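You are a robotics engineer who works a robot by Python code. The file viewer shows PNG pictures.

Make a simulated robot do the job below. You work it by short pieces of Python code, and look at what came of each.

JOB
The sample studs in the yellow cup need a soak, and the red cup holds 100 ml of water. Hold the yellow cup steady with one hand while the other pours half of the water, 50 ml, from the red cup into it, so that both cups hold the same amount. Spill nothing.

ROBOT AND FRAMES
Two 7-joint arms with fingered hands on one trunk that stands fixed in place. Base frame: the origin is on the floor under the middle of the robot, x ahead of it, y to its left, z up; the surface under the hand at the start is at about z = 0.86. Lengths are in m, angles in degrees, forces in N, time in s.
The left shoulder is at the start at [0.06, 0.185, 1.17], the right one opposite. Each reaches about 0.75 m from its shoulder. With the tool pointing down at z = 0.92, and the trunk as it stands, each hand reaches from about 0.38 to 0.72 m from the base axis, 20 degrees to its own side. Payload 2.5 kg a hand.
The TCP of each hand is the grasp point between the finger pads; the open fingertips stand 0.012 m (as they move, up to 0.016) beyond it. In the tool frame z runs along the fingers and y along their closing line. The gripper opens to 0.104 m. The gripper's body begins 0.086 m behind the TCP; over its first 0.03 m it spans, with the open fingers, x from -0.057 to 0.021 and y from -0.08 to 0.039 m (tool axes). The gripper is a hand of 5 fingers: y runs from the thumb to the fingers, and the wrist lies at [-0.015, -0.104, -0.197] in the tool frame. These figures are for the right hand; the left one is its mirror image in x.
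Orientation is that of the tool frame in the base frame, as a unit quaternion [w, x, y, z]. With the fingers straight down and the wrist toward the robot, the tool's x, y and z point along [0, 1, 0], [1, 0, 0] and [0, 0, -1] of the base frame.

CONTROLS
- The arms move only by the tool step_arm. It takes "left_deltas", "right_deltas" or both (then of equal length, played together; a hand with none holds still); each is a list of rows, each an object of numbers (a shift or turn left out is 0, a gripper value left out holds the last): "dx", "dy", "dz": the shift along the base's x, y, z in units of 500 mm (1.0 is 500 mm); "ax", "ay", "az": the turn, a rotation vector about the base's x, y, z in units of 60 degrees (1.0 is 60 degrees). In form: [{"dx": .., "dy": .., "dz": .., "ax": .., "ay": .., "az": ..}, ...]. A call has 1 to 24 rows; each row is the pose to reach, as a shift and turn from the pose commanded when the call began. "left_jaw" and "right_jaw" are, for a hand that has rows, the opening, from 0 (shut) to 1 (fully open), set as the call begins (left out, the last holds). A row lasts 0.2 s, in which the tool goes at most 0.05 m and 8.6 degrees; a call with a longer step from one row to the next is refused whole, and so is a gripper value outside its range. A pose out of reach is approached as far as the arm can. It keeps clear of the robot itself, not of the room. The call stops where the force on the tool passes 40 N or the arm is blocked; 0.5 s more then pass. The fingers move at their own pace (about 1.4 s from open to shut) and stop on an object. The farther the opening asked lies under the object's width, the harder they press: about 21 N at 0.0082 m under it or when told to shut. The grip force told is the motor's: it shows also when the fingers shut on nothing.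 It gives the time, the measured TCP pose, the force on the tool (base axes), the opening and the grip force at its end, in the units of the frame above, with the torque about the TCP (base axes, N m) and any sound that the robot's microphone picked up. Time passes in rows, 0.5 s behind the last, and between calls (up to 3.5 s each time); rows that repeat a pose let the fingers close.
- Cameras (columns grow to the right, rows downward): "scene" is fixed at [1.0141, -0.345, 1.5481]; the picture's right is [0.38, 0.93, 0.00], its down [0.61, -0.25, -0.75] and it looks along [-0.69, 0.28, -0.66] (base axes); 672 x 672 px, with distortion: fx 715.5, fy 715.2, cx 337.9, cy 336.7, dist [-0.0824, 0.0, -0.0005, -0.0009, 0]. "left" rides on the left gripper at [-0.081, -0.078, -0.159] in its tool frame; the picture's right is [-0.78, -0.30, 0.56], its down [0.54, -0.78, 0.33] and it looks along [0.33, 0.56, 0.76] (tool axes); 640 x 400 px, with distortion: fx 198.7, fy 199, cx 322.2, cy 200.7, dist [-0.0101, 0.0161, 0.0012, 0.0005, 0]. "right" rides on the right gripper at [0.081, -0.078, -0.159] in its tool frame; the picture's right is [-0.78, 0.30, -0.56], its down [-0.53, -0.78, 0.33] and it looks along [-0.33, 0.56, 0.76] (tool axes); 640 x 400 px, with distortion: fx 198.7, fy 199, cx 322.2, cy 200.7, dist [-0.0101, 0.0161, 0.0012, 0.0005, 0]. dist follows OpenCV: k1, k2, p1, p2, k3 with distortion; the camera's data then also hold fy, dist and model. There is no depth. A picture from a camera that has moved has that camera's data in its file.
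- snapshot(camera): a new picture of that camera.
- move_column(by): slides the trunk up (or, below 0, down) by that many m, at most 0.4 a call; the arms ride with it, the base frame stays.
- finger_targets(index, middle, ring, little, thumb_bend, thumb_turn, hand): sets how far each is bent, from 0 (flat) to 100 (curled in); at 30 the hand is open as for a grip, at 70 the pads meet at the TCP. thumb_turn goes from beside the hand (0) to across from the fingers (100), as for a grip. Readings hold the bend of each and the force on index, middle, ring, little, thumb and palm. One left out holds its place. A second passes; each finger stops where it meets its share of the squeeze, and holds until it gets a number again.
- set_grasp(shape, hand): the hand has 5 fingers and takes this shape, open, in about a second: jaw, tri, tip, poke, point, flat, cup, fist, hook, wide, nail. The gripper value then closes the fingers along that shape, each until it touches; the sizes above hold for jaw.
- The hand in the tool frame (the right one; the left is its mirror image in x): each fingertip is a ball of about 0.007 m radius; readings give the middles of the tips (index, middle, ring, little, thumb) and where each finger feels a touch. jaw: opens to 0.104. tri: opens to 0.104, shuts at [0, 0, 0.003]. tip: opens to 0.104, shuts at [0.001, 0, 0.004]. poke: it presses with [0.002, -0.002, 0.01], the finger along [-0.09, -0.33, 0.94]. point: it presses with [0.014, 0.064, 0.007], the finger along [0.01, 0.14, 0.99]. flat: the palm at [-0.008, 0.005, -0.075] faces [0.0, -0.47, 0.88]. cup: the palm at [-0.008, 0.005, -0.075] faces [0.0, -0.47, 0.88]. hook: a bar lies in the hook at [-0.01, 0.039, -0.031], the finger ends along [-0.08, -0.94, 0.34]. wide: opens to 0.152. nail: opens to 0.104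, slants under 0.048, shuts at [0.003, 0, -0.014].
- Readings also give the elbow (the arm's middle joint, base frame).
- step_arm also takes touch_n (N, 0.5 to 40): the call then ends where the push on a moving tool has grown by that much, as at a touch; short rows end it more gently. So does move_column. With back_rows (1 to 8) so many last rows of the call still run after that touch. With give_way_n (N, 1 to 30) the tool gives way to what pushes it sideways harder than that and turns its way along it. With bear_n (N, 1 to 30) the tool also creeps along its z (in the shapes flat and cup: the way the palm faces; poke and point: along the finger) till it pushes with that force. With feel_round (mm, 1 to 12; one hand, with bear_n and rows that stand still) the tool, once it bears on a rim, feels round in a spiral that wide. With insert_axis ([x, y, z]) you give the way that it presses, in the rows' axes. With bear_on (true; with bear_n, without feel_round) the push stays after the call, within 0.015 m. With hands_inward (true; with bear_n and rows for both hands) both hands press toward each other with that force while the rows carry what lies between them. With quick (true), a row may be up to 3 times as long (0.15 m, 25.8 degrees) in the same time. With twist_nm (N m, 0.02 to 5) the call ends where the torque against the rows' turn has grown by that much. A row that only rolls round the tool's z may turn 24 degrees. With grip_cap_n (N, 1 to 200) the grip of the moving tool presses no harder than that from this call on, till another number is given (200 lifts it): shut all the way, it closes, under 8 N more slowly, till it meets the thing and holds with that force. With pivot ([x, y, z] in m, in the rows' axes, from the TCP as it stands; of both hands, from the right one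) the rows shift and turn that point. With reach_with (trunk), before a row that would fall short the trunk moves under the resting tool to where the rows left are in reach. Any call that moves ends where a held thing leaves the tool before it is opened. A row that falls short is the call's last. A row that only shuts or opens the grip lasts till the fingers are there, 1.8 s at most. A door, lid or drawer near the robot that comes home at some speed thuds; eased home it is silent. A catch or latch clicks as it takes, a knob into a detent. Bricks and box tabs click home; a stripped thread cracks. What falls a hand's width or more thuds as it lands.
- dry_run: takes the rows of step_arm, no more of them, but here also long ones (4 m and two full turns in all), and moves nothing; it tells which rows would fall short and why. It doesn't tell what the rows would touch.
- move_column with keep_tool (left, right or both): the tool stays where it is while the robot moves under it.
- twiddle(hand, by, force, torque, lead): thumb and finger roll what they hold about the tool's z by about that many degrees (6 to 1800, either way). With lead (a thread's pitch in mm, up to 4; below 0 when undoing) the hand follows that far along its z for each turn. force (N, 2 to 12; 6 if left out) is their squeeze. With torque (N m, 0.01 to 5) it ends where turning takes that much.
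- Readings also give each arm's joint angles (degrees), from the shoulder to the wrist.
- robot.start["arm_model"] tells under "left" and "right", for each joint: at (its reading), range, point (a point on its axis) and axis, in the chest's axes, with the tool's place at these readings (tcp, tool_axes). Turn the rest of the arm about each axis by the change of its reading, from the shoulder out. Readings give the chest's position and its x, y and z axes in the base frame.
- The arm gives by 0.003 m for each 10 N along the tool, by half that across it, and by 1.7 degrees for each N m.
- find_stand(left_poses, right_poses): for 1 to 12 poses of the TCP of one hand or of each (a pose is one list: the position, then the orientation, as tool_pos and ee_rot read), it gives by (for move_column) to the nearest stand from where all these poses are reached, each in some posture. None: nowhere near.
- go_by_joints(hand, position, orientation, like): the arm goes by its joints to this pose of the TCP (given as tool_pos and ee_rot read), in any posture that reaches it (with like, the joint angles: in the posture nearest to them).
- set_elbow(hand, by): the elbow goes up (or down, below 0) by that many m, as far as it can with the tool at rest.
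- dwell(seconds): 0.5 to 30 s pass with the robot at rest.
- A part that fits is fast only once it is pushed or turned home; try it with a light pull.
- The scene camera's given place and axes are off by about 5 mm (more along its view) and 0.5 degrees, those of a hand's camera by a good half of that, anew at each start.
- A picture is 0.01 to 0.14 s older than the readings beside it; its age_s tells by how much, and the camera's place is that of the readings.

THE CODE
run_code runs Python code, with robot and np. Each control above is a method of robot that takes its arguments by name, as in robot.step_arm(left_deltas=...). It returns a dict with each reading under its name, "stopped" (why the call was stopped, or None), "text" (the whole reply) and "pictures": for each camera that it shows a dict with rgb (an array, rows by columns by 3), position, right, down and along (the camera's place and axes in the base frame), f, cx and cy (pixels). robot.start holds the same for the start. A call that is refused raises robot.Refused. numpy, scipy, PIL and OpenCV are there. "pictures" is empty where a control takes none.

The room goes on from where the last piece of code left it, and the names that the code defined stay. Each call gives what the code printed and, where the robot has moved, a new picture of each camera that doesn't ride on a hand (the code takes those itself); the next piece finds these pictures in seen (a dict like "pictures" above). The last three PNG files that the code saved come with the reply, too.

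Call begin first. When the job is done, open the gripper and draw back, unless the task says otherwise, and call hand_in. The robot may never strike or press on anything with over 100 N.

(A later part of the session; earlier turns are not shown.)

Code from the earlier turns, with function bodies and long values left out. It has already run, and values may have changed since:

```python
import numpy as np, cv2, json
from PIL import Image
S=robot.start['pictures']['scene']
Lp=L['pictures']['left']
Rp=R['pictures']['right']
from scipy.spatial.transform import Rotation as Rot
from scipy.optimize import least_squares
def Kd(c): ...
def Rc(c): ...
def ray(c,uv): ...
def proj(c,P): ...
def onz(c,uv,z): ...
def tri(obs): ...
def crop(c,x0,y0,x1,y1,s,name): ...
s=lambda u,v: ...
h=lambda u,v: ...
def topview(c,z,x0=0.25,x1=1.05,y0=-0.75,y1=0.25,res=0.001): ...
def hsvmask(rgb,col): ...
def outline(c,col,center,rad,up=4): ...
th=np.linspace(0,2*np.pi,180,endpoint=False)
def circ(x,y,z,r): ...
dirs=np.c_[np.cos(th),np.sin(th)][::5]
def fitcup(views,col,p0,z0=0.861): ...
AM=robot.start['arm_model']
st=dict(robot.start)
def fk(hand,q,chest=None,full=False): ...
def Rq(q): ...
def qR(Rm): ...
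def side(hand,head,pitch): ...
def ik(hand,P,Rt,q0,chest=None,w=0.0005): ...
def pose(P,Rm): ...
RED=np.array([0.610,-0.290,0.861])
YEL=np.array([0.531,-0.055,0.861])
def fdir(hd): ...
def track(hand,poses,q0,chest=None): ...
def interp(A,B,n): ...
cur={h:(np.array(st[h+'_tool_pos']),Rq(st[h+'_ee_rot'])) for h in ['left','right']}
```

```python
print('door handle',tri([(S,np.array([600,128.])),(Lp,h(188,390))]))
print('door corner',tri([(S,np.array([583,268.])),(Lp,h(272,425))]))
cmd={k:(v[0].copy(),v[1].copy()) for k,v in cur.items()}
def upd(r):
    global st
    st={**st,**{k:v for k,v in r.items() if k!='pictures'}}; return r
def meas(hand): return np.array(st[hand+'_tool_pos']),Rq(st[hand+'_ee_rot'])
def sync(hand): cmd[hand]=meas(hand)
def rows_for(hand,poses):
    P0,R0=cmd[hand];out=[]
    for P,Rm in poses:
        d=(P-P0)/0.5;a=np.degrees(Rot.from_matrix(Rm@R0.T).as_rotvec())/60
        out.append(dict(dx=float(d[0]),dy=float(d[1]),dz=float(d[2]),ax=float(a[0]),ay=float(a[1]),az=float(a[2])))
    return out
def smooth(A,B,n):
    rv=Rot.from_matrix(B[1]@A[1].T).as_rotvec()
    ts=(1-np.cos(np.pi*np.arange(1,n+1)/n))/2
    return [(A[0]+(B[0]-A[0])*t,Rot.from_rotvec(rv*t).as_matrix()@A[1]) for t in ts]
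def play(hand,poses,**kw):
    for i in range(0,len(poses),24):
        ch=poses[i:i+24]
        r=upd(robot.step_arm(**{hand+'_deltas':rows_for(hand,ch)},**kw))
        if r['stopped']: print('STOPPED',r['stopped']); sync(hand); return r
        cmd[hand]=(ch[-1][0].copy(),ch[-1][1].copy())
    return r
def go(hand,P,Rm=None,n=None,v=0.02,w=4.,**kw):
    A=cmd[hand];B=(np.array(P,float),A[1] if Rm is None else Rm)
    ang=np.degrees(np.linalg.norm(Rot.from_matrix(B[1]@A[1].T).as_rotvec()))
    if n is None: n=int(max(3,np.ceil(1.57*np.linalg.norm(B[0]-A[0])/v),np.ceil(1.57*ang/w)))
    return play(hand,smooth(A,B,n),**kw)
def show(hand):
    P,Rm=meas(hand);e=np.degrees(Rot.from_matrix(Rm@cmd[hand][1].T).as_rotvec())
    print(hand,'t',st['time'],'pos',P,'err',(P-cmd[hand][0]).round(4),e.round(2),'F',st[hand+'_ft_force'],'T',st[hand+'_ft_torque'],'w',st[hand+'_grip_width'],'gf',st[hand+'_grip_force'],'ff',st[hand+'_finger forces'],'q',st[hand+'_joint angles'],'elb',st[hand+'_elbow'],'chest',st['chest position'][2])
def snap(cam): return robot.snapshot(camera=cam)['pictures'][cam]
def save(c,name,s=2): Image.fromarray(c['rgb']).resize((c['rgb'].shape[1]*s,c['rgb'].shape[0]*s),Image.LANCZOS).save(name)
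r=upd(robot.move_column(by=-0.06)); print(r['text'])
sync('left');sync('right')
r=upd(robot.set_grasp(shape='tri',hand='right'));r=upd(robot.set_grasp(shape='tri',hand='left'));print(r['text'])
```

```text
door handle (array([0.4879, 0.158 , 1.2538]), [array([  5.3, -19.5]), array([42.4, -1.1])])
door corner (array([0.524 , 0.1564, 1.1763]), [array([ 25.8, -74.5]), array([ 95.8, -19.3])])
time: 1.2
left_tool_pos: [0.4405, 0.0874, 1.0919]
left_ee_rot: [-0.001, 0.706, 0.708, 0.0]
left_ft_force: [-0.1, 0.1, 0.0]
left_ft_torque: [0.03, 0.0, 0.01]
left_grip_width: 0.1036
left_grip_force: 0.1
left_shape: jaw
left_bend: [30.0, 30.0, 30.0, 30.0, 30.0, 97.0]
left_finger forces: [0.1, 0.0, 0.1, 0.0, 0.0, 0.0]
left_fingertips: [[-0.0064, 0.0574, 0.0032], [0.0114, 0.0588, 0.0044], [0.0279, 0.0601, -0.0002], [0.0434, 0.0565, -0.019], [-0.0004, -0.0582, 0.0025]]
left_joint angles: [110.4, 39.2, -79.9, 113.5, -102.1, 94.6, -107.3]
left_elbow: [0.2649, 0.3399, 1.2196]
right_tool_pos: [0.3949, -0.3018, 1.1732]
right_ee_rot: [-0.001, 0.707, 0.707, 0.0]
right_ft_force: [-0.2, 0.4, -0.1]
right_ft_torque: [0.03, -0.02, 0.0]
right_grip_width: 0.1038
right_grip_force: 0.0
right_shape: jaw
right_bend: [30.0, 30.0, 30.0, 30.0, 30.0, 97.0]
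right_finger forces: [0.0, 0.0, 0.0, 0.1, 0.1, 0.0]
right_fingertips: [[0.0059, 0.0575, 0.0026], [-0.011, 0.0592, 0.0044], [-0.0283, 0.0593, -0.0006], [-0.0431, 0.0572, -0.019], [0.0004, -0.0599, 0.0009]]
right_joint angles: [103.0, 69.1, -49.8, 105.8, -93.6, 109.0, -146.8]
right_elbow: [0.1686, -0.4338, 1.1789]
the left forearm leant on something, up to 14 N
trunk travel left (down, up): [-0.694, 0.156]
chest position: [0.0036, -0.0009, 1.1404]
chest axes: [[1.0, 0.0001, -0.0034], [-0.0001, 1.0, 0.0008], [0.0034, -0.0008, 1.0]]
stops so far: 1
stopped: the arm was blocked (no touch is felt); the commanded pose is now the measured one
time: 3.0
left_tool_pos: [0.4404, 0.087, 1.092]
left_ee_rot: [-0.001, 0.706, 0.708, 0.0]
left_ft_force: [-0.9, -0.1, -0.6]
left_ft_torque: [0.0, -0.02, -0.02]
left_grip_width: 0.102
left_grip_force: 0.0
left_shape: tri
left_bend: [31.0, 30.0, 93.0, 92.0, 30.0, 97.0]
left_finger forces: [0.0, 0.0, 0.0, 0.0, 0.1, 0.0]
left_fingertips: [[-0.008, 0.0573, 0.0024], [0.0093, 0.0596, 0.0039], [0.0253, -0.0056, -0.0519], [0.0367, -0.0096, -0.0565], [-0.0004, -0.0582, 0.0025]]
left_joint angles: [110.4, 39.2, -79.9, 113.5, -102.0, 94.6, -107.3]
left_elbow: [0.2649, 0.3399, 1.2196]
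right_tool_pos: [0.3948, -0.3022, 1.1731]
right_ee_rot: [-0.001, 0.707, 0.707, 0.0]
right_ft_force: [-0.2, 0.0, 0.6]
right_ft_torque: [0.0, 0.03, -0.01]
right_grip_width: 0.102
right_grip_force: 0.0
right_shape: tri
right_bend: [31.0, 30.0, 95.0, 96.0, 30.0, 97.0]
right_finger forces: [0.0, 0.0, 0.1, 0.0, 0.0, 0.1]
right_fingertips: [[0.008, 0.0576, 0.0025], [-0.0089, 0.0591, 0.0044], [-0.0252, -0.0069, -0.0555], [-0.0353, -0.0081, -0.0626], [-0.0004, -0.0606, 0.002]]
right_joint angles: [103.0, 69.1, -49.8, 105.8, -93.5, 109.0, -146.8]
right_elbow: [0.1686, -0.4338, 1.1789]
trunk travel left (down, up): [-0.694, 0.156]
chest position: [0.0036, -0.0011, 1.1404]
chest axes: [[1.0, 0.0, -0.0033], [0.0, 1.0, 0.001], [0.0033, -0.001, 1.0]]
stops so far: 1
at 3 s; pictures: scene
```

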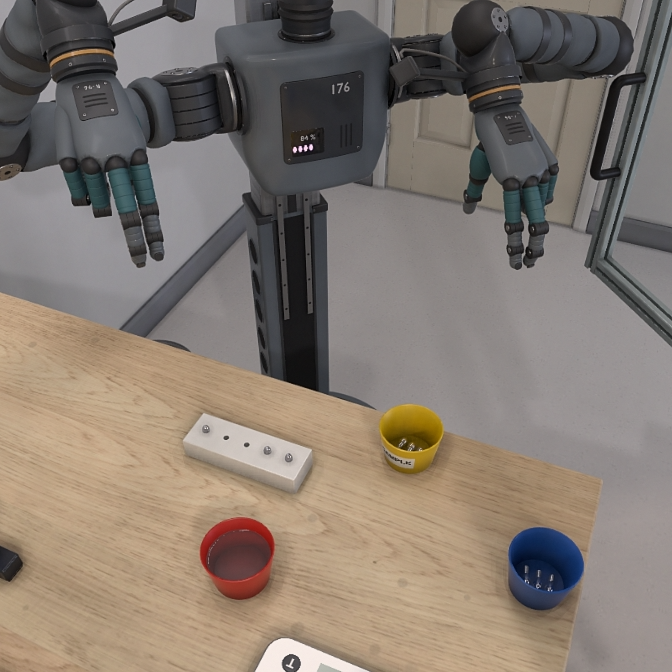

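```python
S1=seen['scene']; L1=snap('left'); R1=snap('right')
a=np.concatenate([S['rgb'][0:380,470:672],S1['rgb'][0:380,470:672]],1)
Image.fromarray(a).resize((a.shape[1]*3,a.shape[0]*3),Image.LANCZOS).save('a.png')
a=np.concatenate([Lp['rgb'][0:300,0:400],L1['rgb'][0:300,0:400]],0)
Image.fromarray(a).resize((a.shape[1]*3,a.shape[0]*3),Image.LANCZOS).save('b.png')
save(R1,'c.png')
```

```text
at 3 s; pictures: a.png, b.png, c.png
```

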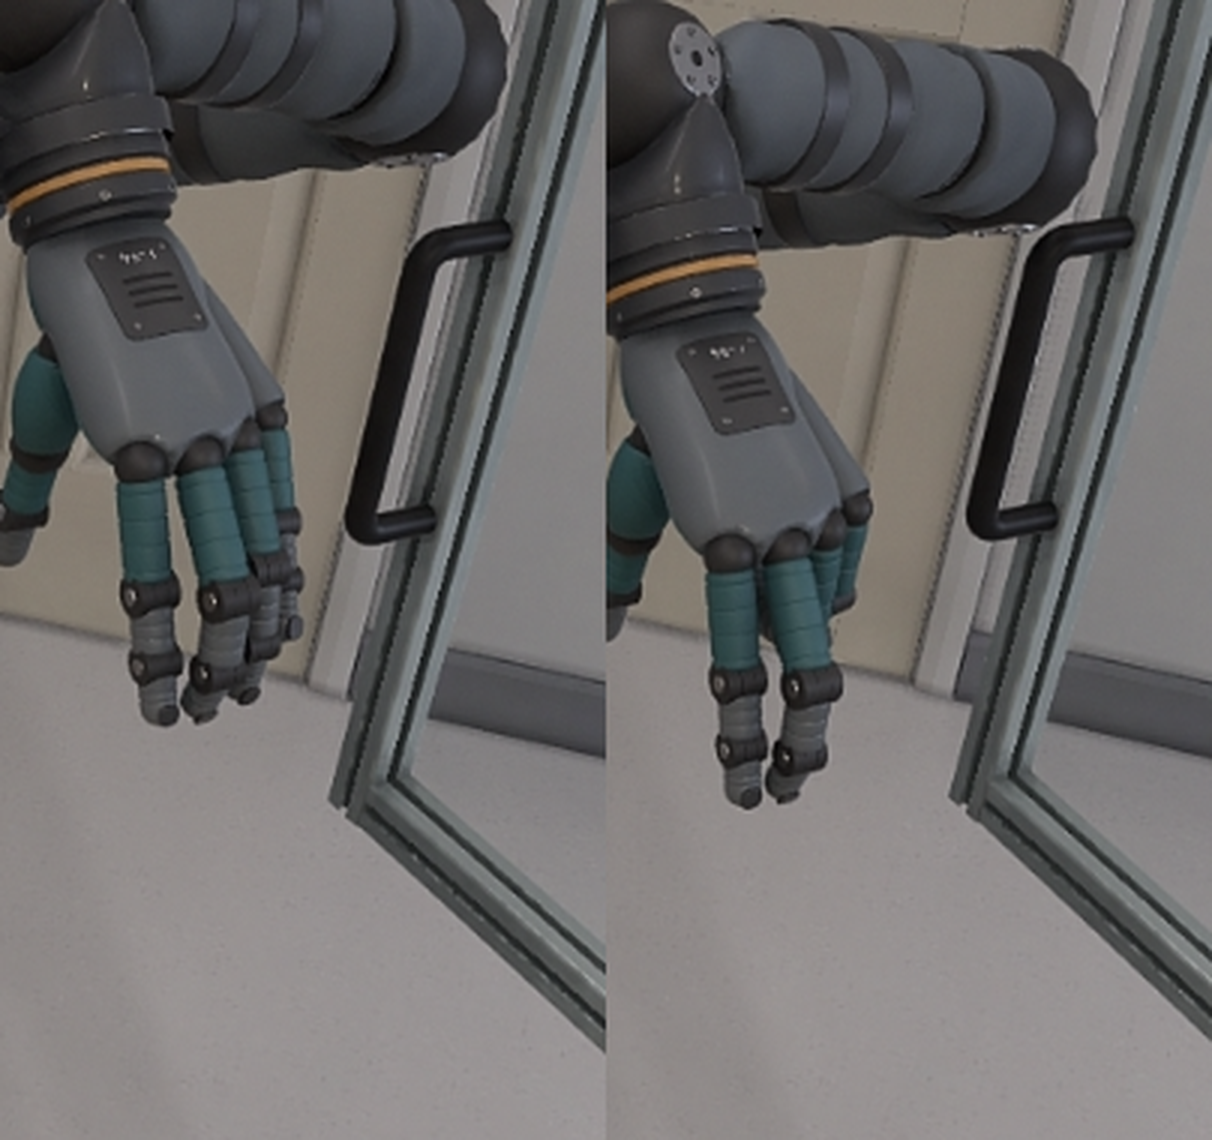

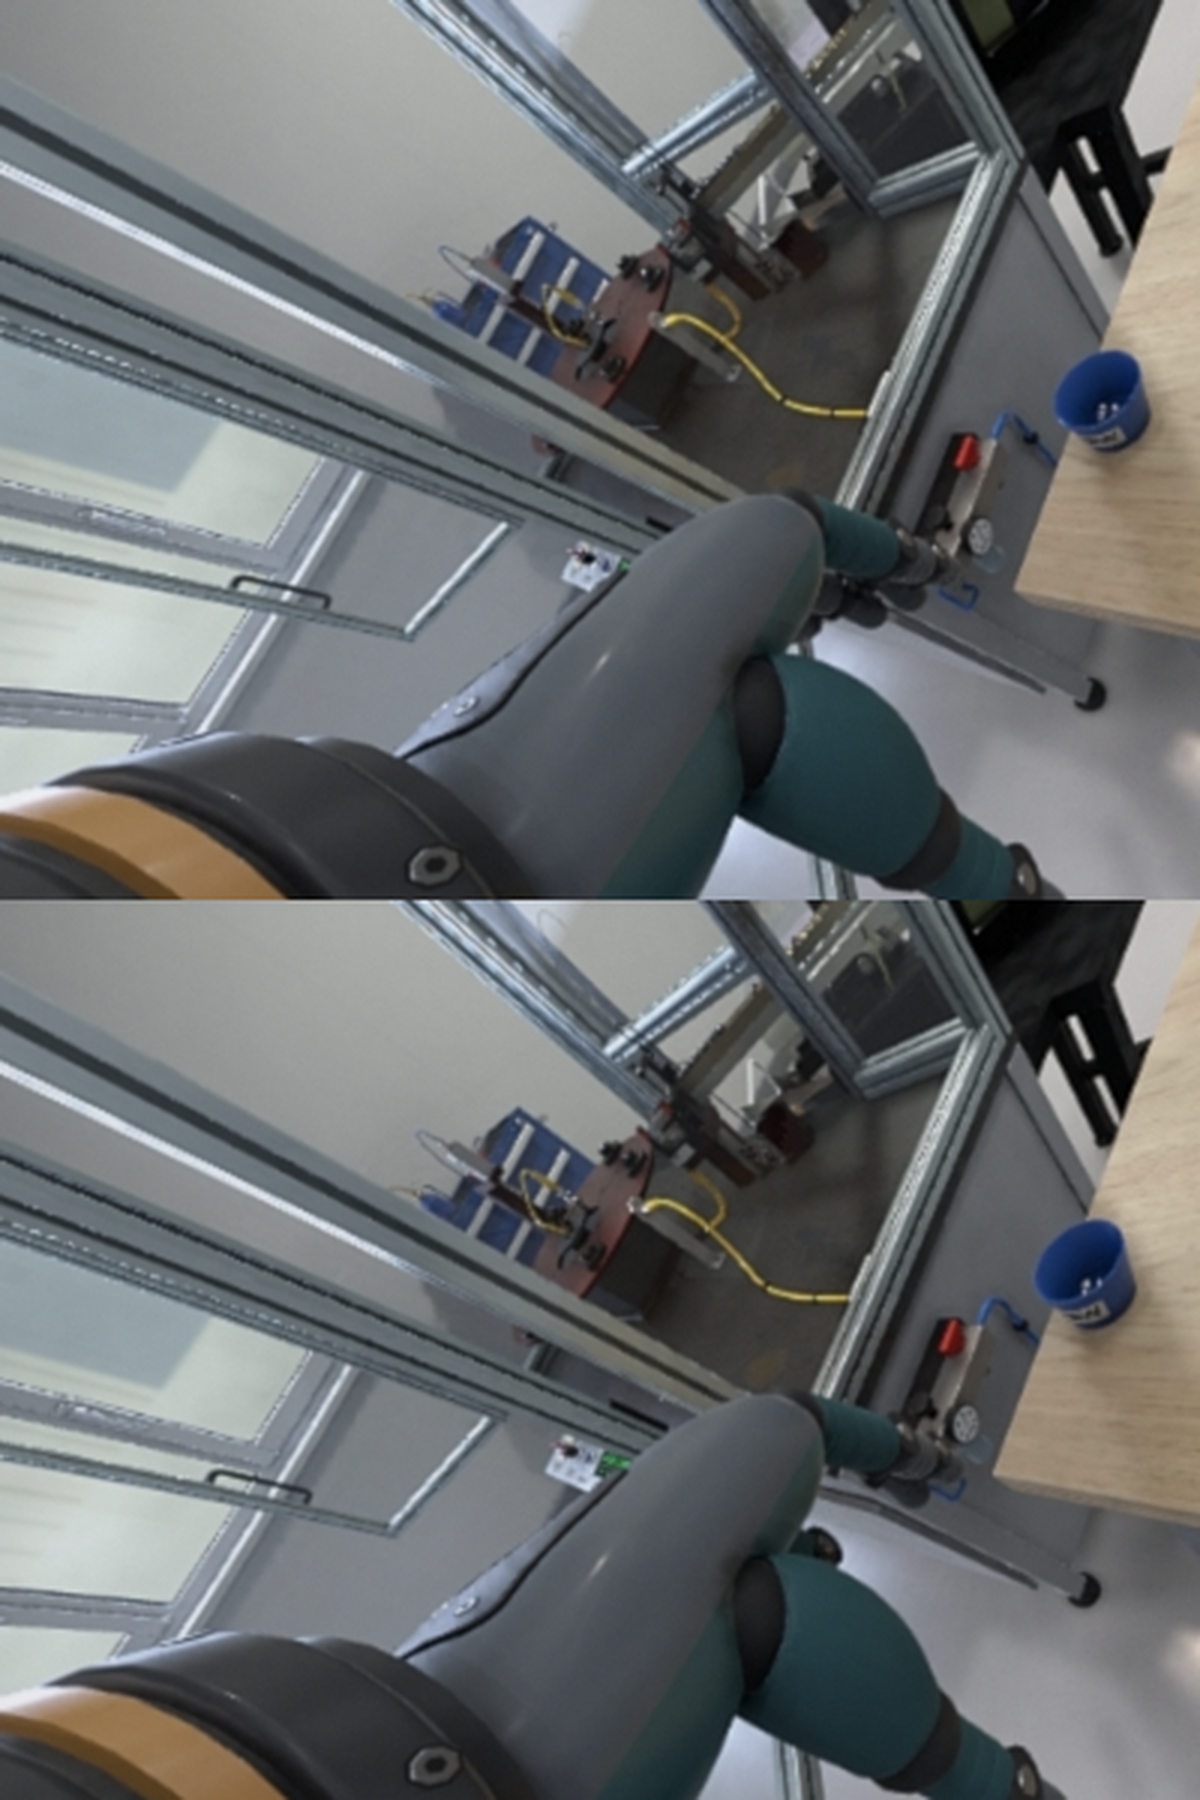

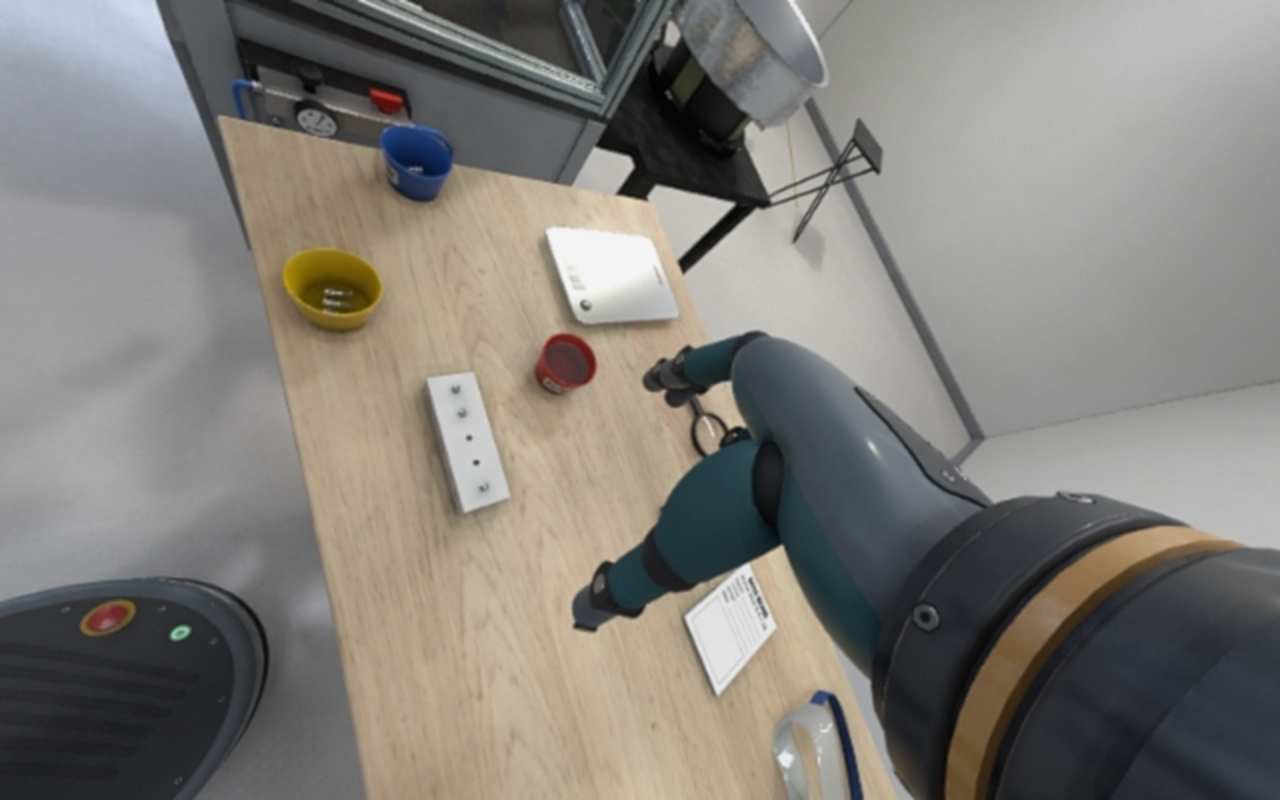

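```python
def plane(c,a,b):
    v=ray(c,[a,b]);n=np.cross(v[0],v[1]);n/=np.linalg.norm(n);return n,n@c['position']
# bottom edge of door: scene and left (start pictures)
n1,d1=plane(S,(470+360/3,820/3),(470+604/3,1045/3))
n2,d2=plane(Lp,h(546,590),h(574,795))
dv=np.cross(n1,n2);dv/=np.linalg.norm(dv);print('dir',dv)
for x in [0.2,0.3,0.4,0.5,0.6,0.7]:
    print(np.linalg.solve(np.array([n1,n2,[1,0,0]]),[d1,d2,x]))
for nm,uv in dict(htop=(616,78),hbot=(470+(985-606)/3,525/3),htop_root=(470+(1128-606)/3,232/3),corner=(470+(975-606)/3,815/3),corner2=(470+(950-606)/3,798/3)).items():
    v=ray(S1,uv)[0]
    print(nm,[ (S1['position']+v*(x-S1['position'][0])/v[0]).round(3).tolist() for x in [0.2,0.25,0.3,0.35]])
print(fk('left',st['left_joint angles'],full=True)[2])
```

```text
dir [ 0.9477 -0.2343  0.2166]
[ 0.2     1.5526 -0.2407]
[ 0.3     1.5279 -0.2178]
[ 0.4     1.5032 -0.1949]
[ 0.5     1.4785 -0.1721]
[ 0.6     1.4537 -0.1492]
[ 0.7     1.429  -0.1264]
htop [[0.2, 0.44, 1.141], [0.25, 0.392, 1.166], [0.3, 0.344, 1.191], [0.35, 0.295, 1.216]]
hbot [[0.2, 0.449, 0.974], [0.25, 0.4, 1.009], [0.3, 0.351, 1.044], [0.35, 0.303, 1.079]]
htop_root [[0.2, 0.497, 1.135], [0.25, 0.445, 1.16], [0.3, 0.394, 1.186], [0.35, 0.342, 1.211]]
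corner [[0.2, 0.502, 0.76], [0.25, 0.45, 0.808], [0.3, 0.398, 0.857], [0.35, 0.346, 0.905]]
corner2 [[0.2, 0.477, 0.78], [0.25, 0.427, 0.827], [0.3, 0.376, 0.874], [0.35, 0.326, 0.921]]
[[0.0597 0.1248 1.1403]
 [0.0597 0.185  1.1404]
 [0.1185 0.2362 1.1622]
 [0.2662 0.3404 1.221 ]
 [0.2992 0.2683 1.2487]
 [0.3319 0.1032 1.2906]
 [0.365  0.1033 1.2467]]
at 3 s; pictures: none, as the robot has not moved
```

```python
for n in (n1,n2):
    d=np.cross(n,[0,0,1]);print(d/np.linalg.norm(d))
for z in [0.78,0.81,0.84,0.87,0.9]:
    print(z,onz(S,[(470+360/3,820/3),(470+604/3,1045/3)],z).round(3).tolist(),onz(Lp,[h(535,430),h(546,590),h(574,795)],z).round(3).tolist(),onz(Lp,[h(570,590),h(605,795)],z).round(3).tolist())
print('gauge',tri([(Lp,h(653,357)),(Rp,h(317,140))]))
print('far corner',tri([(Lp,h(683,108)),(Rp,h(600,132))]))
print('foot',onz(Lp,h(727,465),0))
crop(Lp,230,170,400,400,5,'a.png')
```

```text
[-1.      0.0053  0.    ]
[ 0.9999 -0.0163  0.    ]
0.78 [[0.223, 0.472, 0.78], [0.441, 0.471, 0.78]] [[0.83, 0.479, 0.78], [0.532, 0.516, 0.78], [0.282, 0.52, 0.78]] [[0.513, 0.465, 0.78], [0.274, 0.469, 0.78]]
0.81 [[0.254, 0.44, 0.81], [0.463, 0.439, 0.81]] [[0.802, 0.451, 0.81], [0.522, 0.486, 0.81], [0.287, 0.49, 0.81]] [[0.505, 0.438, 0.81], [0.28, 0.441, 0.81]]
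0.84 [[0.285, 0.408, 0.84], [0.486, 0.407, 0.84]] [[0.774, 0.423, 0.84], [0.512, 0.456, 0.84], [0.292, 0.459, 0.84]] [[0.496, 0.411, 0.84], [0.285, 0.414, 0.84]]
0.87 [[0.316, 0.376, 0.87], [0.508, 0.375, 0.87]] [[0.747, 0.395, 0.87], [0.502, 0.425, 0.87], [0.297, 0.429, 0.87]] [[0.487, 0.384, 0.87], [0.29, 0.387, 0.87]]
0.9 [[0.346, 0.345, 0.9], [0.531, 0.344, 0.9]] [[0.719, 0.367, 0.9], [0.492, 0.395, 0.9], [0.301, 0.398, 0.9]] [[0.478, 0.357, 0.9], [0.295, 0.359, 0.9]]
gauge (array([0.8623, 0.2109, 0.7065]), [array([0.1, 0.2]), array([ 0.1, -0.2])])
far corner (array([ 1.3218, -0.1104,  0.793 ]), [array([-0.6, -0.7]), array([-0.3,  0.8])])
foot [[0.8733 0.3676 0.    ]]
at 3 s; pictures: a.png
```

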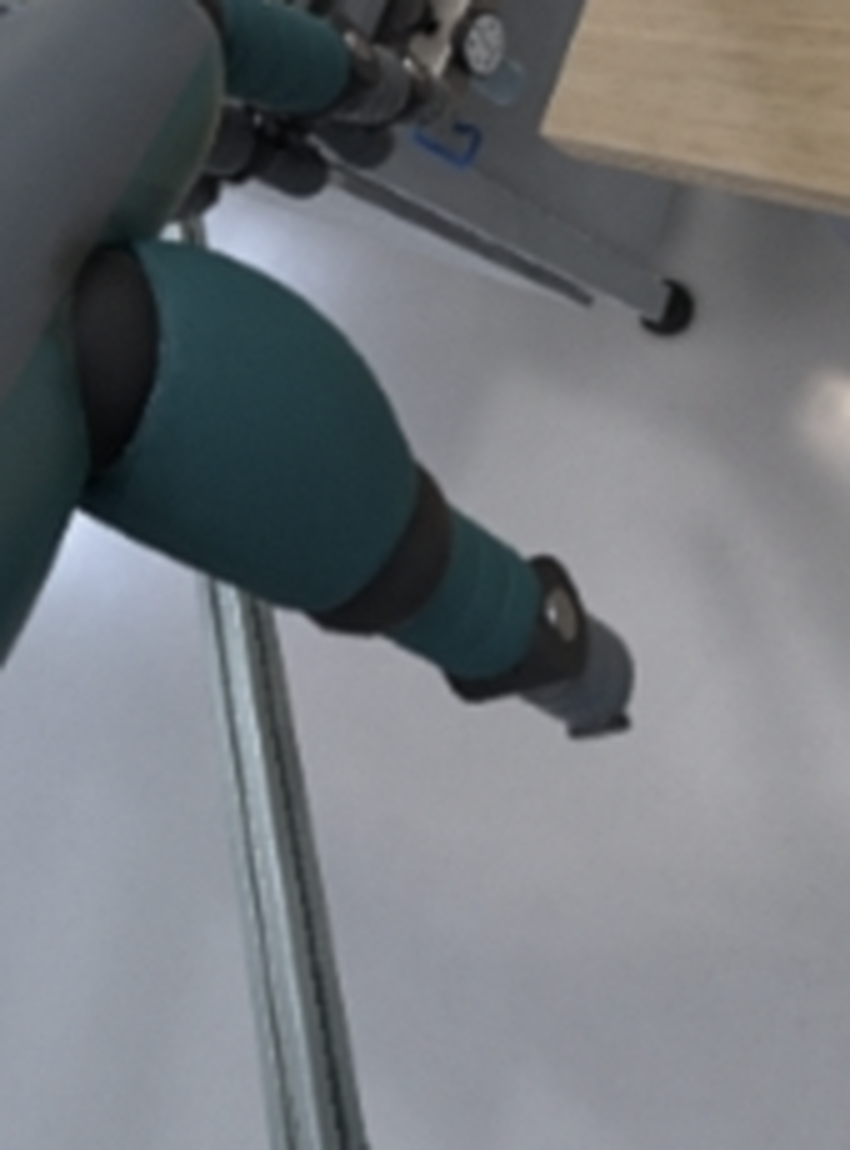

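```python
r=upd(robot.move_column(by=0.03)); print(r['stopped'],[l for l in r['text'].split('\n') if 'lean' in l or 'stop' in l]); sync('left');sync('right'); show('left');show('right')
def segd(p,a,b):
    t=np.clip((p-a)@(b-a)/((b-a)@(b-a)),0,1);return np.linalg.norm(p-a-t*(b-a))
HP=[np.array([0.272,0.37,z]) for z in np.linspace(1.02,1.18,9)]
def handle_clear(hand,q,chest=None):
    p=fk(hand,q,chest,True)[2]
    return min(min(segd(x,p[1],p[3]),segd(x,p[3],p[5])) for x in HP)-0.055
rng=np.random.default_rng(0)
def postures(hand,P,Rm,chest=None,n=60):
    rg=np.array(AM[hand]['range']);out=[]
    for i in range(n):
        q,e,a=ik(hand,P,Rm,rng.uniform(rg[:,0],rg[:,1]),chest,w=0.00005)
        if e<1e-4 and a<0.05: out.append((q,fk(hand,q,chest,True)[2][3]))
    out.sort(key=lambda o:o[1][2]); res=[]
    for q,e in out:
        if all(np.abs(q-x[0]).max()>14 for x in res): res.append((q,e))
    return res
for dz in [0,-0.05]:
  ch=np.array(st['chest position'])+[0,0,dz]
  for lh,pt in [(-75,30),(-90,30)]:
    print('dz',dz,'left',lh,pt)
    for q,e in postures('left',YEL+[0,0,.033],side('left',lh,pt),ch): print('   ',q.round(0),e.round(3),round(handle_clear('left',q,ch),3))
r=robot.dry_run(left_deltas=[dict(dx=0.16,dy=-0.2)]);print(r)
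```

```text
None ['stops so far: 1']
left t 4.0 pos [0.441  0.0881 1.1223] err [0. 0. 0.] [0. 0. 0.] F [-0.2, -0.4, -0.2] T [0.01, 0.0, 0.01] w 0.102 gf 0.1 ff [0.0, 0.0, 0.0, 0.0, 0.0, 0.0] q [110.6, 39.0, -79.7, 113.2, -101.8, 94.8, -107.5] elb [0.2671, 0.3388, 1.2498] chest 1.1679
right t 4.0 pos [ 0.3956 -0.3028  1.2034] err [0. 0. 0.] [0. 0. 0.] F [0.2, 0.4, 0.6] T [-0.02, 0.01, 0.01] w 0.102 gf 0.0 ff [0.0, 0.0, 0.0, 0.0, 0.0, 0.0] q [102.5, 68.5, -48.7, 105.4, -93.9, 109.8, -146.9] elb [0.1669, -0.4324, 1.2039] chest 1.1679
dz 0 left -75 30
    [ 14.  -6. -14.  94.  22. -47.  45.] [0.145 0.151 0.913] 0.203
    [  17.    2.  -22.   94. -158.   44. -123.] [0.157 0.188 0.915] 0.177
    [  13.  -20.   -0.   94. -159.   53. -153.] [0.134 0.092 0.925] 0.226
    [ 13. -22.   1.  94.  21. -53.  25.] [0.133 0.085 0.928] 0.226
    [ 27.  17. -42.  94.  18. -37.  85.] [0.191 0.254 0.942] 0.106
    [  27.   18.  -43.   94. -162.   37.  -94.] [0.192 0.255 0.942] 0.106
    [ 37.  25. -58.  94.  11. -34. 107.] [0.219 0.286 0.974] 0.054
    [ 46.  29. -71.  94.   5. -32. 123.] [0.24  0.3   1.002] 0.024
    [ 63.  31. -94.  94.  -6. -32. 152.] [0.273 0.308 1.055] 0.007
    [  73.   29. -108.   94.  -12.  -34.  170.] [0.292 0.302 1.09 ] 0.017
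    [  83.   25. -123.   94.  163.   37.    8.] [0.308 0.285 1.128] 0.038
    [  84.   25. -124.   94.  -17.  -37. -171.] [0.309 0.283 1.13 ] 0.04
    [  97.   12. -145.   94.  158.   43.   36.] [0.325 0.232 1.184] 0.09
dz 0 left -90 30
    [ 22.  -5.  -7.  84.  44. -57.  22.] [0.179 0.159 0.926] 0.18
    [  25.    6.  -20.   84. -130.   48. -148.] [0.189 0.206 0.931] 0.145
    [ 28.  12. -29.  84.  54. -42.  39.] [0.199 0.233 0.941] 0.118
    [ 23. -22.  13.  84.  32. -68.   6.] [0.176 0.089 0.943] 0.216
    [ 36.  23. -47.  84.  58. -30.  52.] [0.221 0.276 0.971] 0.063
    [  38.   24.  -50.   84. -122.   29. -125.] [0.226 0.282 0.977] 0.054
    [ 48.  29. -67.  84.  56. -20.  69.] [0.246 0.302 1.009] 0.019
    [  56.   31.  -80.   84. -132.   13.  -93.] [0.261 0.31  1.037] 0.006
    [ 59.  32. -84.  84.  42. -11.  95.] [0.266 0.311 1.046] 0.004
    [  63.   32.  -90.   84. -150.    9.  -69.] [0.273 0.312 1.059] 0.003
    [ 65.  32. -93.  84.  22.  -8. 121.] [0.276 0.312 1.065] 0.004
    [  66.   32.  -95.   84. -163.    8.  -53.] [0.278 0.311 1.068] 0.004
    [ 67.  32. -97.  84.   9.  -8. 136.] [0.28  0.311 1.073] 0.005
    [  72.   31. -104.   84.  163.    8.  -13.] [0.288 0.308 1.089] 0.009
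    [  76.   30. -110.   84.  -34.  -10. -171.] [0.294 0.304 1.102] 0.014
    [  77.   29. -112.   84.  141.   11.   15.] [0.296 0.303 1.107] 0.017
    [  89.   23. -132.   84.  -57.  -21. -132.] [0.313 0.277 1.15 ] 0.047
dz -0.05 left -75 30
    [ 19.  -4. -17. 101.  20. -56.  55.] [0.165 0.163 0.87 ] 0.198
    [  18.   -7.  -14.  101. -161.   57. -130.] [0.16  0.147 0.87 ] 0.206
    [ 16. -16.  -7. 101.  17. -60.  40.] [0.152 0.111 0.874] 0.222
    [  24.    8.  -28.  101. -159.   51. -110.] [0.183 0.213 0.879] 0.164
    [ 26.  12. -33. 101.  21. -49.  77.] [0.193 0.233 0.887] 0.145
    [  31.   18.  -41.  101. -160.   46.  -94.] [0.206 0.257 0.902] 0.119
    [  39.   25.  -53.  101. -162.   43.  -79.] [0.227 0.286 0.931] 0.075
    [ 41.  26. -55. 101.  17. -42. 104.] [0.23  0.29  0.936] 0.068
    [ 57.  32. -77. 101.  11. -38. 128.] [0.261 0.314 0.992] 0.008
    [ 68.  33. -92. 101.   6. -37. 145.] [0.279 0.318 1.03 ] -0.002
    [  85.   30. -114.  101.   -3.  -36.  171.] [0.3   0.306 1.089] 0.016
    [ 107.   13. -146.  101.  -17.  -41. -144.] [0.318 0.235 1.18 ] 0.086
dz -0.05 left -90 30
    [  25.   -7.   -6.   91. -141.   65. -151.] [0.191 0.152 0.884] 0.193
    [ 25. -18.   5.  91.  32. -71.  19.] [0.187 0.106 0.893] 0.214
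    [ 30.  10. -24.  91.  48. -52.  44.] [0.207 0.224 0.894] 0.142
    [  31.   12.  -27.   91. -131.   50. -133.] [0.211 0.234 0.899] 0.133
    [ 37.  21. -40.  91.  53. -41.  57.] [0.226 0.271 0.922] 0.091
    [  47.   29.  -56.   91. -126.   31. -111.] [0.244 0.302 0.958] 0.041
    [ 47.  29. -57.  91.  54. -31.  70.] [0.245 0.303 0.959] 0.04
    [  57.   33.  -72.   91. -128.   23.  -97.] [0.261 0.318 0.994] 0.004
    [ 63.  34. -80.  91.  48. -19.  92.] [0.269 0.322 1.013] -0.006
    [  68.   35.  -88.   91. -138.   16.  -77.] [0.276 0.323 1.031] -0.008
    [ 73.  35. -96.  91.  31. -13. 118.] [0.282 0.323 1.049] -0.006
    [  80.   33. -106.   91.    8.  -11.  148.] [0.291 0.319 1.073] -0.0
    [  85.   32. -112.   91.  -11.  -11.  171.] [0.296 0.314 1.089] 0.006
    [  89.   31. -118.   91.  -25.  -12. -171.] [0.3   0.309 1.102] 0.012
    [  92.   29. -124.   91.  -36.  -14. -156.] [0.304 0.302 1.116] 0.021
{'stopped': None, 'text': 'every row is in reach\nleft fingertips at the last pose, as now bent (base frame): [[0.578, -0.02, 1.12], [0.579, -0.003, 1.119], [0.513, 0.013, 1.178], [0.512, 0.025, 1.184], [0.46, -0.012, 1.121]]', 'every row is in reach': '', 'left fingertips at the last pose, as now bent (base frame)': [[0.578, -0.02, 1.12], [0.579, -0.003, 1.119], [0.513, 0.013, 1.178], [0.512, 0.025, 1.184], [0.46, -0.012, 1.121]], 'pictures': {}}
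at 4 s; pictures: scene
```

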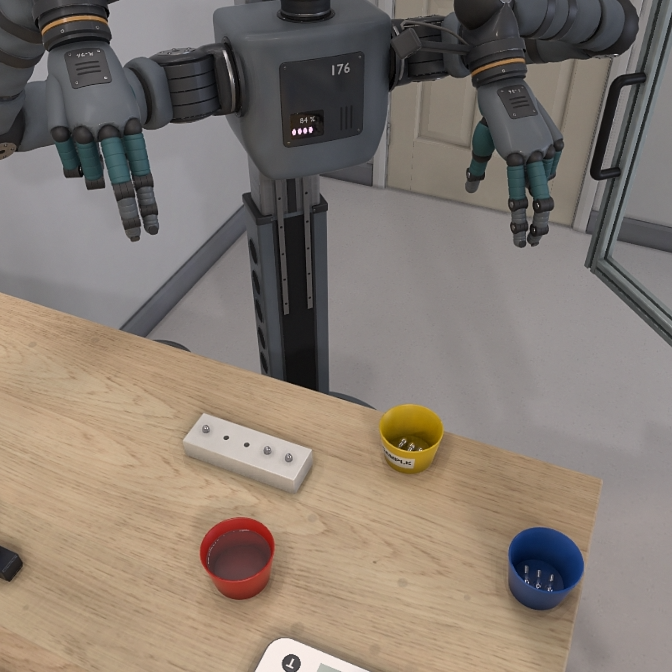

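```python
def swivel(hand,P,Rm,chest=None):
    # approximate elbow circle from shoulder and wrist
    ch=np.array(st['chest position']) if chest is None else chest
    sg=1 if hand=='left' else -1
    sh=ch+[0.056,sg*0.186,0]; wr=P+Rm@[sg*0.015,-0.104,-0.197]
    p=fk(hand,st[hand+'_joint angles'],full=True)[2]; l1=np.linalg.norm(p[3]-p[1]); l2=np.linalg.norm(p[5]-p[3])
    d=np.linalg.norm(wr-sh);u=(wr-sh)/d;a=(l1*l1-l2*l2+d*d)/(2*d);rr=np.sqrt(max(l1*l1-a*a,0))
    e1=np.cross(u,[0,0,1]);e1/=np.linalg.norm(e1);e2=np.cross(u,e1)
    return sh,wr,sh+a*u+rr*(np.outer(np.cos(th),e1)+np.outer(np.sin(th),e2))
def worst(P,Rm):
    sh,wr,E=swivel('left',P,Rm); return min(np.linalg.norm(E-x,axis=1).min() for x in HP)-0.055,E[:,1].max(),np.linalg.norm(wr-sh)
p=fk('left',st['left_joint angles'],full=True)[2];P,Rm=meas('left');print(Rm.T@(p[5]-P),Rm.T@(p[6]-P))
for P,hd,pt in [((0.441,0.088,1.122),-90,90),((0.49,0.01,1.122),-90,90),((0.55,-0.08,1.12),-90,90),((0.56,-0.10,1.12),-90,60),((0.57,-0.12,1.08),-90,30),((0.531,-0.055,1.0),-90,30),((0.531,-0.055,0.895),-90,30),((0.531,-0.055,0.895),-100,30)]:
    print(P,hd,pt,np.round(worst(np.array(P),side('left',hd,pt)),3))
print(handle_clear('left',st['left_joint angles']))
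r=go('left',[0.46,0.05,1.13],v=0.015);show('left');print(handle_clear('left',st['left_joint angles']))
```

```text
[ 0.0159 -0.1104 -0.1974] [ 0.0159 -0.0772 -0.1536]
(0.441, 0.088, 1.122) -90 90 [-0.003  0.341  0.327]
(0.49, 0.01, 1.122) -90 90 [0.078 0.26  0.394]
(0.55, -0.08, 1.12) -90 90 [0.185 0.144 0.485]
(0.56, -0.1, 1.12) -90 60 [0.108 0.222 0.449]
(0.57, -0.12, 1.08) -90 30 [0.058 0.266 0.427]
(0.531, -0.055, 1.0) -90 30 [-0.015  0.331  0.382]
(0.531, -0.055, 0.895) -90 30 [0.004 0.312 0.418]
(0.531, -0.055, 0.895) -100 30 [0.014 0.301 0.445]
0.020564414106799565
left t 5.5 pos [0.4605 0.0494 1.1307] err [ 0.0005 -0.0006  0.0007] [0. 0. 0.] F [-0.1, -0.3, 0.1] T [-0.02, -0.01, 0.0] w 0.102 gf 0.0 ff [0.0, 0.1, 0.0, 0.1, 0.0, 0.1] q [111.2, 29.9, -80.4, 104.2, -103.0, 94.8, -107.3] elb [0.2855, 0.301, 1.2577] chest 1.1679
0.049089235818016365
at 5 s; pictures: scene
```

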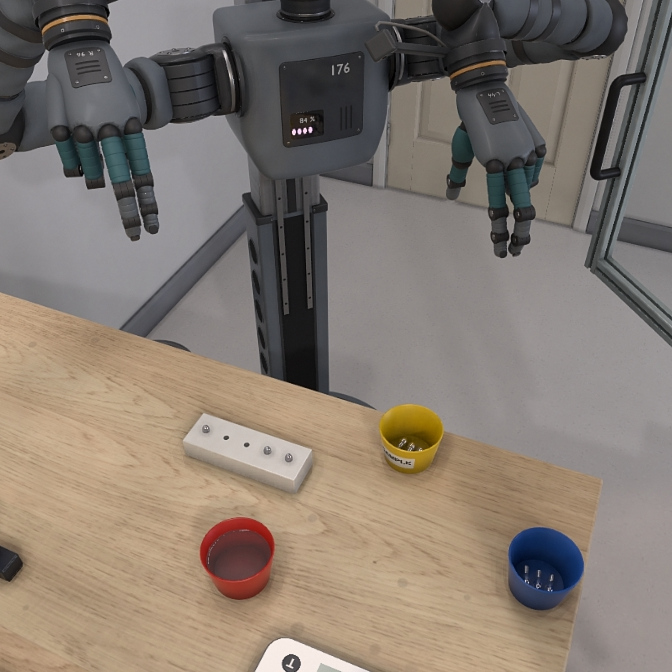

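```python
print('wall base',onz(S,[(125,330),(245,205)],0.0))
for dz in [0,-0.04]:
  ch=np.array(st['chest position'])+[0,0,dz]
  for hd,pt in [(35,30),(45,30),(52,30)]:
    print('dz',dz,'right',hd,pt)
    for q,e in postures('right',RED+[0,0,.034],side('right',hd,pt),ch,n=40):
        if q[4]<0: print('   ',q.round(0),e.round(3))
```

```text
wall base [[-0.9011 -0.3298  0.    ]
 [-1.5101  0.2655  0.    ]]
dz 0 right 35 30
    [  18.   21.    3.   86. -163.   38. -107.] [ 0.154 -0.28   0.933]
    [ 43.  56. -62.  86.  -3. -32. 151.] [ 0.177 -0.4    1.054]
    [ 54.  59. -80.  86.  -7. -32. 164.] [ 0.189 -0.405  1.079]
    [  79.   57. -116.   86.  -13.  -35. -171.] [ 0.217 -0.4    1.129]
    [ 85. -17. 125.  86.  -3. -57. -49.] [ 0.32  -0.12   1.133]
    [ 97.  -6. 146.  86.  -9. -55. -70.] [ 0.329 -0.169  1.183]
dz 0 right 45 30
    [  20.   27.    2.   80. -139.   36. -126.] [ 0.159 -0.306  0.948]
    [  21.   37.  -11.   80. -140.   29. -111.] [ 0.154 -0.343  0.97 ]
    [  25.   47.  -28.   80. -145.   22.  -91.] [ 0.157 -0.375  1.002]
    [  38.   56.  -52.   80. -163.   17.  -57.] [ 0.169 -0.399  1.045]
    [  81.   58. -120.   80.  -33.  -21. -155.] [ 0.215 -0.403  1.134]
    [ 93.  -2. 141.  80. -21. -61. -63.] [ 0.33  -0.188  1.168]
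dz 0 right 52 30
    [  24.   21.   13.   74. -128.   45. -150.] [ 0.178 -0.285  0.946]
    [  23.   37.   -9.   74. -118.   31. -136.] [ 0.163 -0.344  0.975]
    [  27.   46.  -25.   74. -114.   22. -126.] [ 0.163 -0.371  1.002]
    [  43.   57.  -59.   74. -122.    8.  -97.] [ 0.176 -0.402  1.057]
    [  53.   59.  -75.   74. -163.    4.  -48.] [ 0.185 -0.407  1.079]
    [ 56.  60. -80.  74.  -8.  -4. 159.] [ 0.188 -0.407  1.085]
    [  60.   60.  -87.   74.  -35.   -5. -171.] [ 0.192 -0.408  1.093]
    [ 82.  -6. 121.  74. -17. -70. -48.] [ 0.325 -0.172  1.12 ]
    [  78.   58. -114.   74.  -65.  -12. -129.] [ 0.211 -0.404  1.126]
    [  95.   50. -146.   74.  -65.  -25. -110.] [ 0.242 -0.384  1.166]
dz -0.04 right 35 30
    [  20.   17.    9.   92. -163.   48. -112.] [ 0.167 -0.266  0.893]
    [  20.   28.   -3.   92. -163.   44.  -96.] [ 0.158 -0.312  0.91 ]
    [  94.   57. -129.   92.   -7.  -36. -171.] [ 0.218 -0.403  1.127]
    [ 104.   51. -146.   92.  -11.  -37. -156.] [ 0.236 -0.387  1.156]
dz -0.04 right 45 30
    [  22.   22.   10.   86. -144.   48. -129.] [ 0.172 -0.288  0.905]
    [  33.   55.  -39.   86. -148.   25.  -77.] [ 0.161 -0.4    1.   ]
    [  51.   63.  -68.   86. -163.   19.  -47.] [ 0.174 -0.415  1.046]
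    [  77.   64. -103.   86.   -6.  -18.  171.] [ 0.192 -0.417  1.092]
    [  88.   61. -120.   86.  -17.  -19. -171.] [ 0.203 -0.413  1.113]
    [ 100.   56. -139.   86.  -29.  -23. -150.] [ 0.219 -0.402  1.14 ]
dz -0.04 right 52 30
    [  31.    8.   30.   80. -143.   62. -157.] [ 0.211 -0.233  0.909]
    [  26.   20.   15.   80. -133.   53. -145.] [ 0.186 -0.284  0.91 ]
    [  25.   42.  -12.   80. -122.   34. -125.] [ 0.164 -0.361  0.952]
    [  58.   63.  -75.   80. -138.    9.  -71.] [ 0.179 -0.416  1.057]
    [ 80. -12. 108.  80. -13. -75. -36.] [ 0.322 -0.148  1.074]
    [  67.   64.  -89.   80. -163.    6.  -41.] [ 0.186 -0.418  1.075]
    [  86.   62. -117.   80.  -44.   -9. -149.] [ 0.201 -0.414  1.108]
    [  99.   57. -138.   80.  -59.  -16. -123.] [ 0.219 -0.403  1.137]
    [103.   6. 146.  80. -38. -62. -65.] [ 0.324 -0.222  1.17 ]
at 5 s; pictures: none, as the robot has not moved
```

```python
r=go('right',[0.50,-0.33,1.13],side('right',65,60));show('right')
if not r['stopped']:
    r=go('right',[0.58,-0.32,1.02],side('right',45,30));show('right')
R2=snap('right');L2=snap('left');save(R2,'r.png');save(L2,'l.png')
```

```text
right t 9.7 pos [ 0.4978 -0.3289  1.1305] err [-0.0022  0.0011  0.0005] [ 0.01 -0.14  0.27] F [-0.3, -0.6, 0.3] T [-0.01, -0.01, 0.02] w 0.102 gf 0.1 ff [0.1, 0.0, 0.1, 0.0, 0.0, 0.0] q [80.7, 77.0, -51.3, 98.0, -97.1, 73.9, -125.4] elb [0.1363, -0.4458, 1.1676] chest 1.1679
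right t 13.1 pos [ 0.5768 -0.3186  1.0202] err [-0.0032  0.0014  0.0002] [-0.24 -0.01  0.1 ] F [-0.7, 0.6, 1.3] T [0.01, 0.0, -0.01] w 0.102 gf 0.0 ff [0.0, 0.1, 0.1, 0.1, 0.0, 0.1] q [54.2, 76.8, -60.9, 99.9, -138.7, 25.2, -65.2] elb [0.1292, -0.4451, 1.129] chest 1.1693
at 13 s; pictures: scene, r.png, l.png
```

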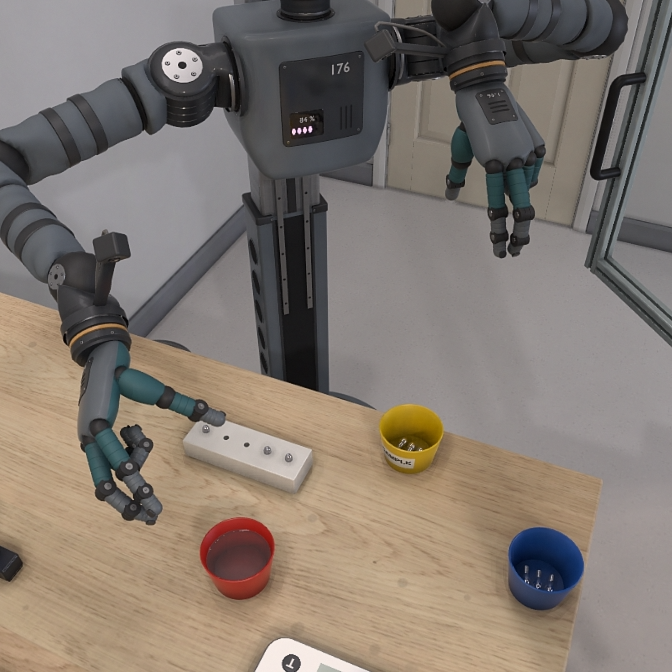

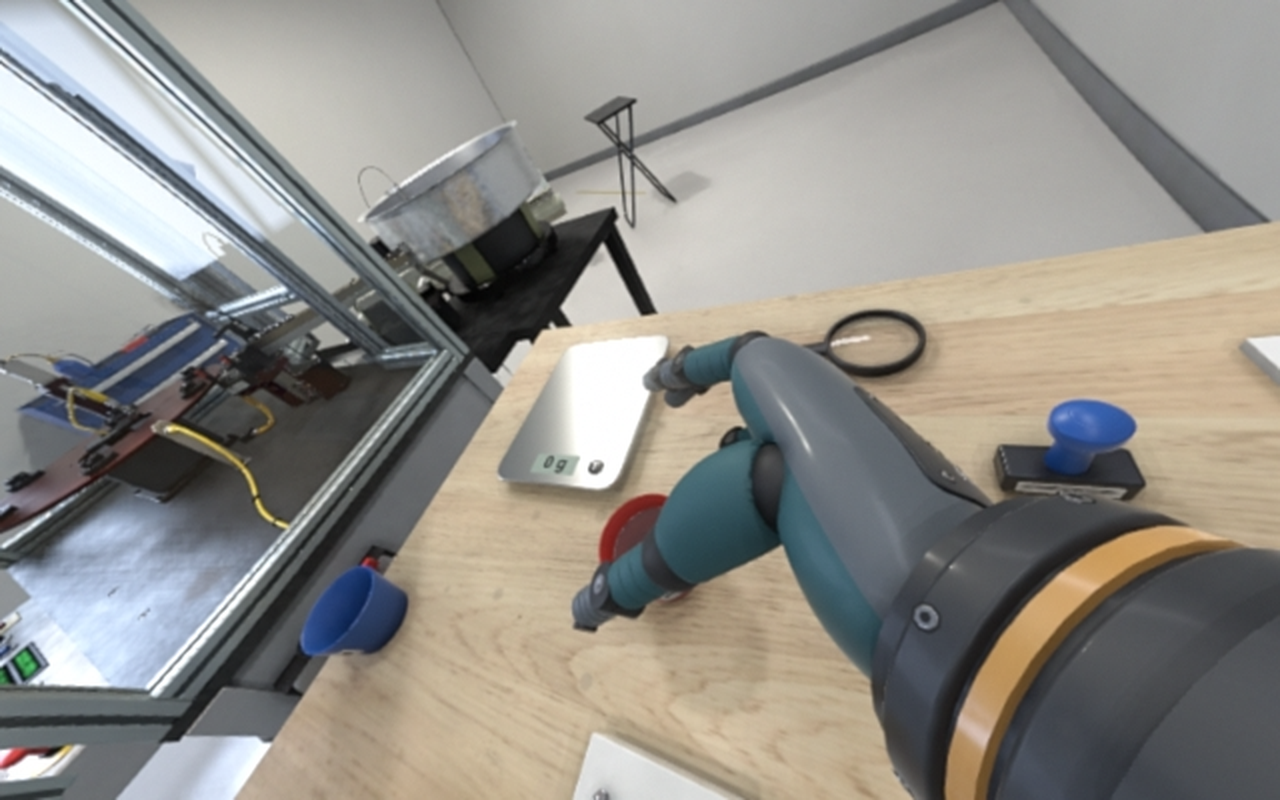

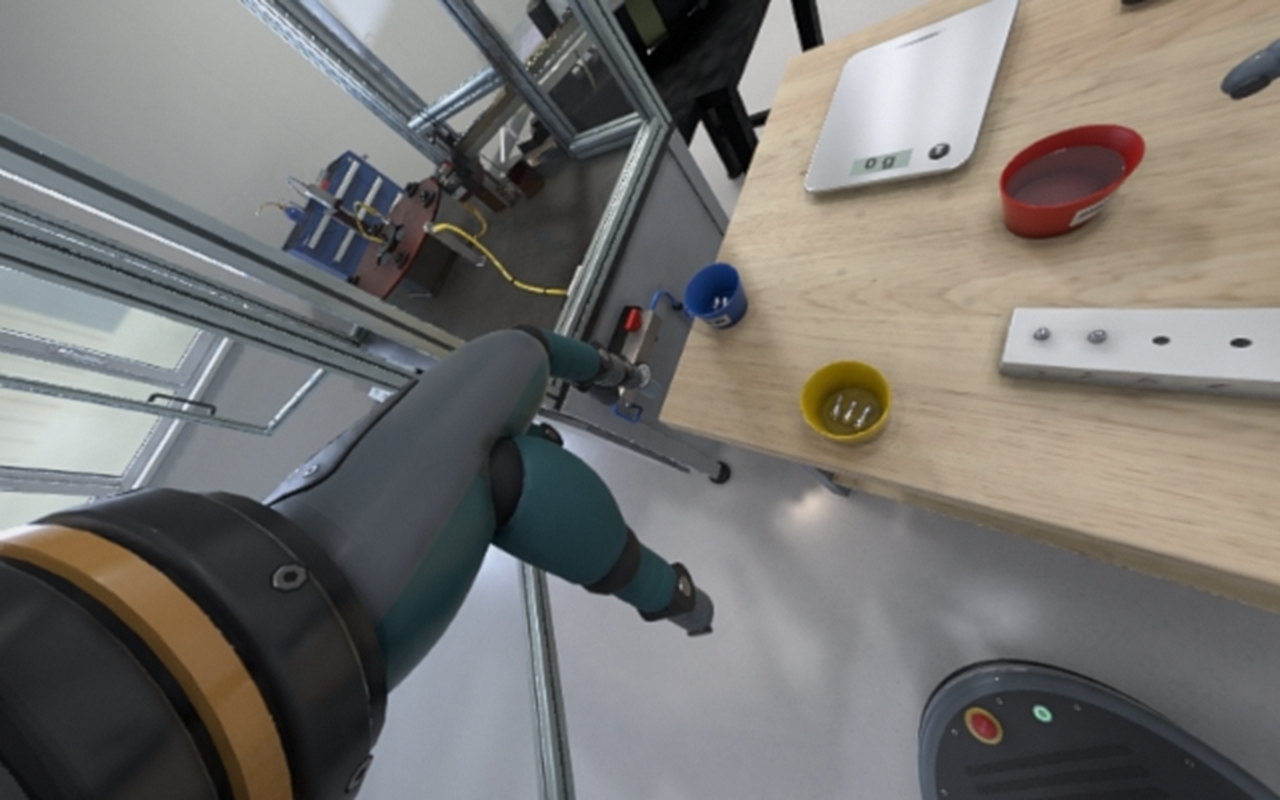

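```python
for P,pt in [((0.53,-0.05,1.12),82),((0.56,-0.10,1.11),58),((0.57,-0.12,1.06),32)]:
    r=go('left',P,side('left',-90,pt));show('left');c=handle_clear('left',st['left_joint angles']);print('clear',c)
    if r['stopped'] or c<0.04: break
L3=snap('left');save(L3,'l.png')
```

```text
left t 16.0 pos [ 0.529  -0.0517  1.1202] err [-0.001  -0.0017  0.0002] [ 0.22 -0.49 -0.05] F [0.9, 0.0, -0.4] T [-0.01, 0.04, 0.02] w 0.102 gf 0.0 ff [0.1, 0.0, 0.0, 0.1, 0.1, 0.0] q [106.6, 11.4, -82.0, 78.9, -108.6, 83.6, -109.2] elb [0.3179, 0.219, 1.2487] chest 1.1686
clear 0.11169226956180683
left t 18.3 pos [ 0.5575 -0.101   1.1107] err [-0.0025 -0.001   0.0007] [ 0.49 -0.2   0.48] F [0.4, -0.2, -0.4] T [-0.01, 0.02, 0.0] w 0.102 gf 0.1 ff [0.0, 0.0, 0.0, 0.0, 0.1, 0.0] q [96.2, 14.0, -76.8, 77.8, -111.7, 64.5, -101.6] elb [0.3223, 0.2324, 1.2035] chest 1.1686
clear 0.0925442942102957
left t 20.8 pos [ 0.5692 -0.1188  1.0607] err [-0.0008  0.0012  0.0007] [ 0.45 -0.13  0.26] F [-0.3, -1.0, 0.2] T [-0.01, 0.01, 0.0] w 0.102 gf 0.1 ff [0.1, 0.0, 0.1, 0.0, 0.0, 0.1] q [76.5, 20.9, -73.0, 83.2, -121.2, 36.9, -92.5] elb [0.3137, 0.2626, 1.1158] chest 1.1686
clear 0.059534102181790276
at 21 s; pictures: scene, l.png
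```

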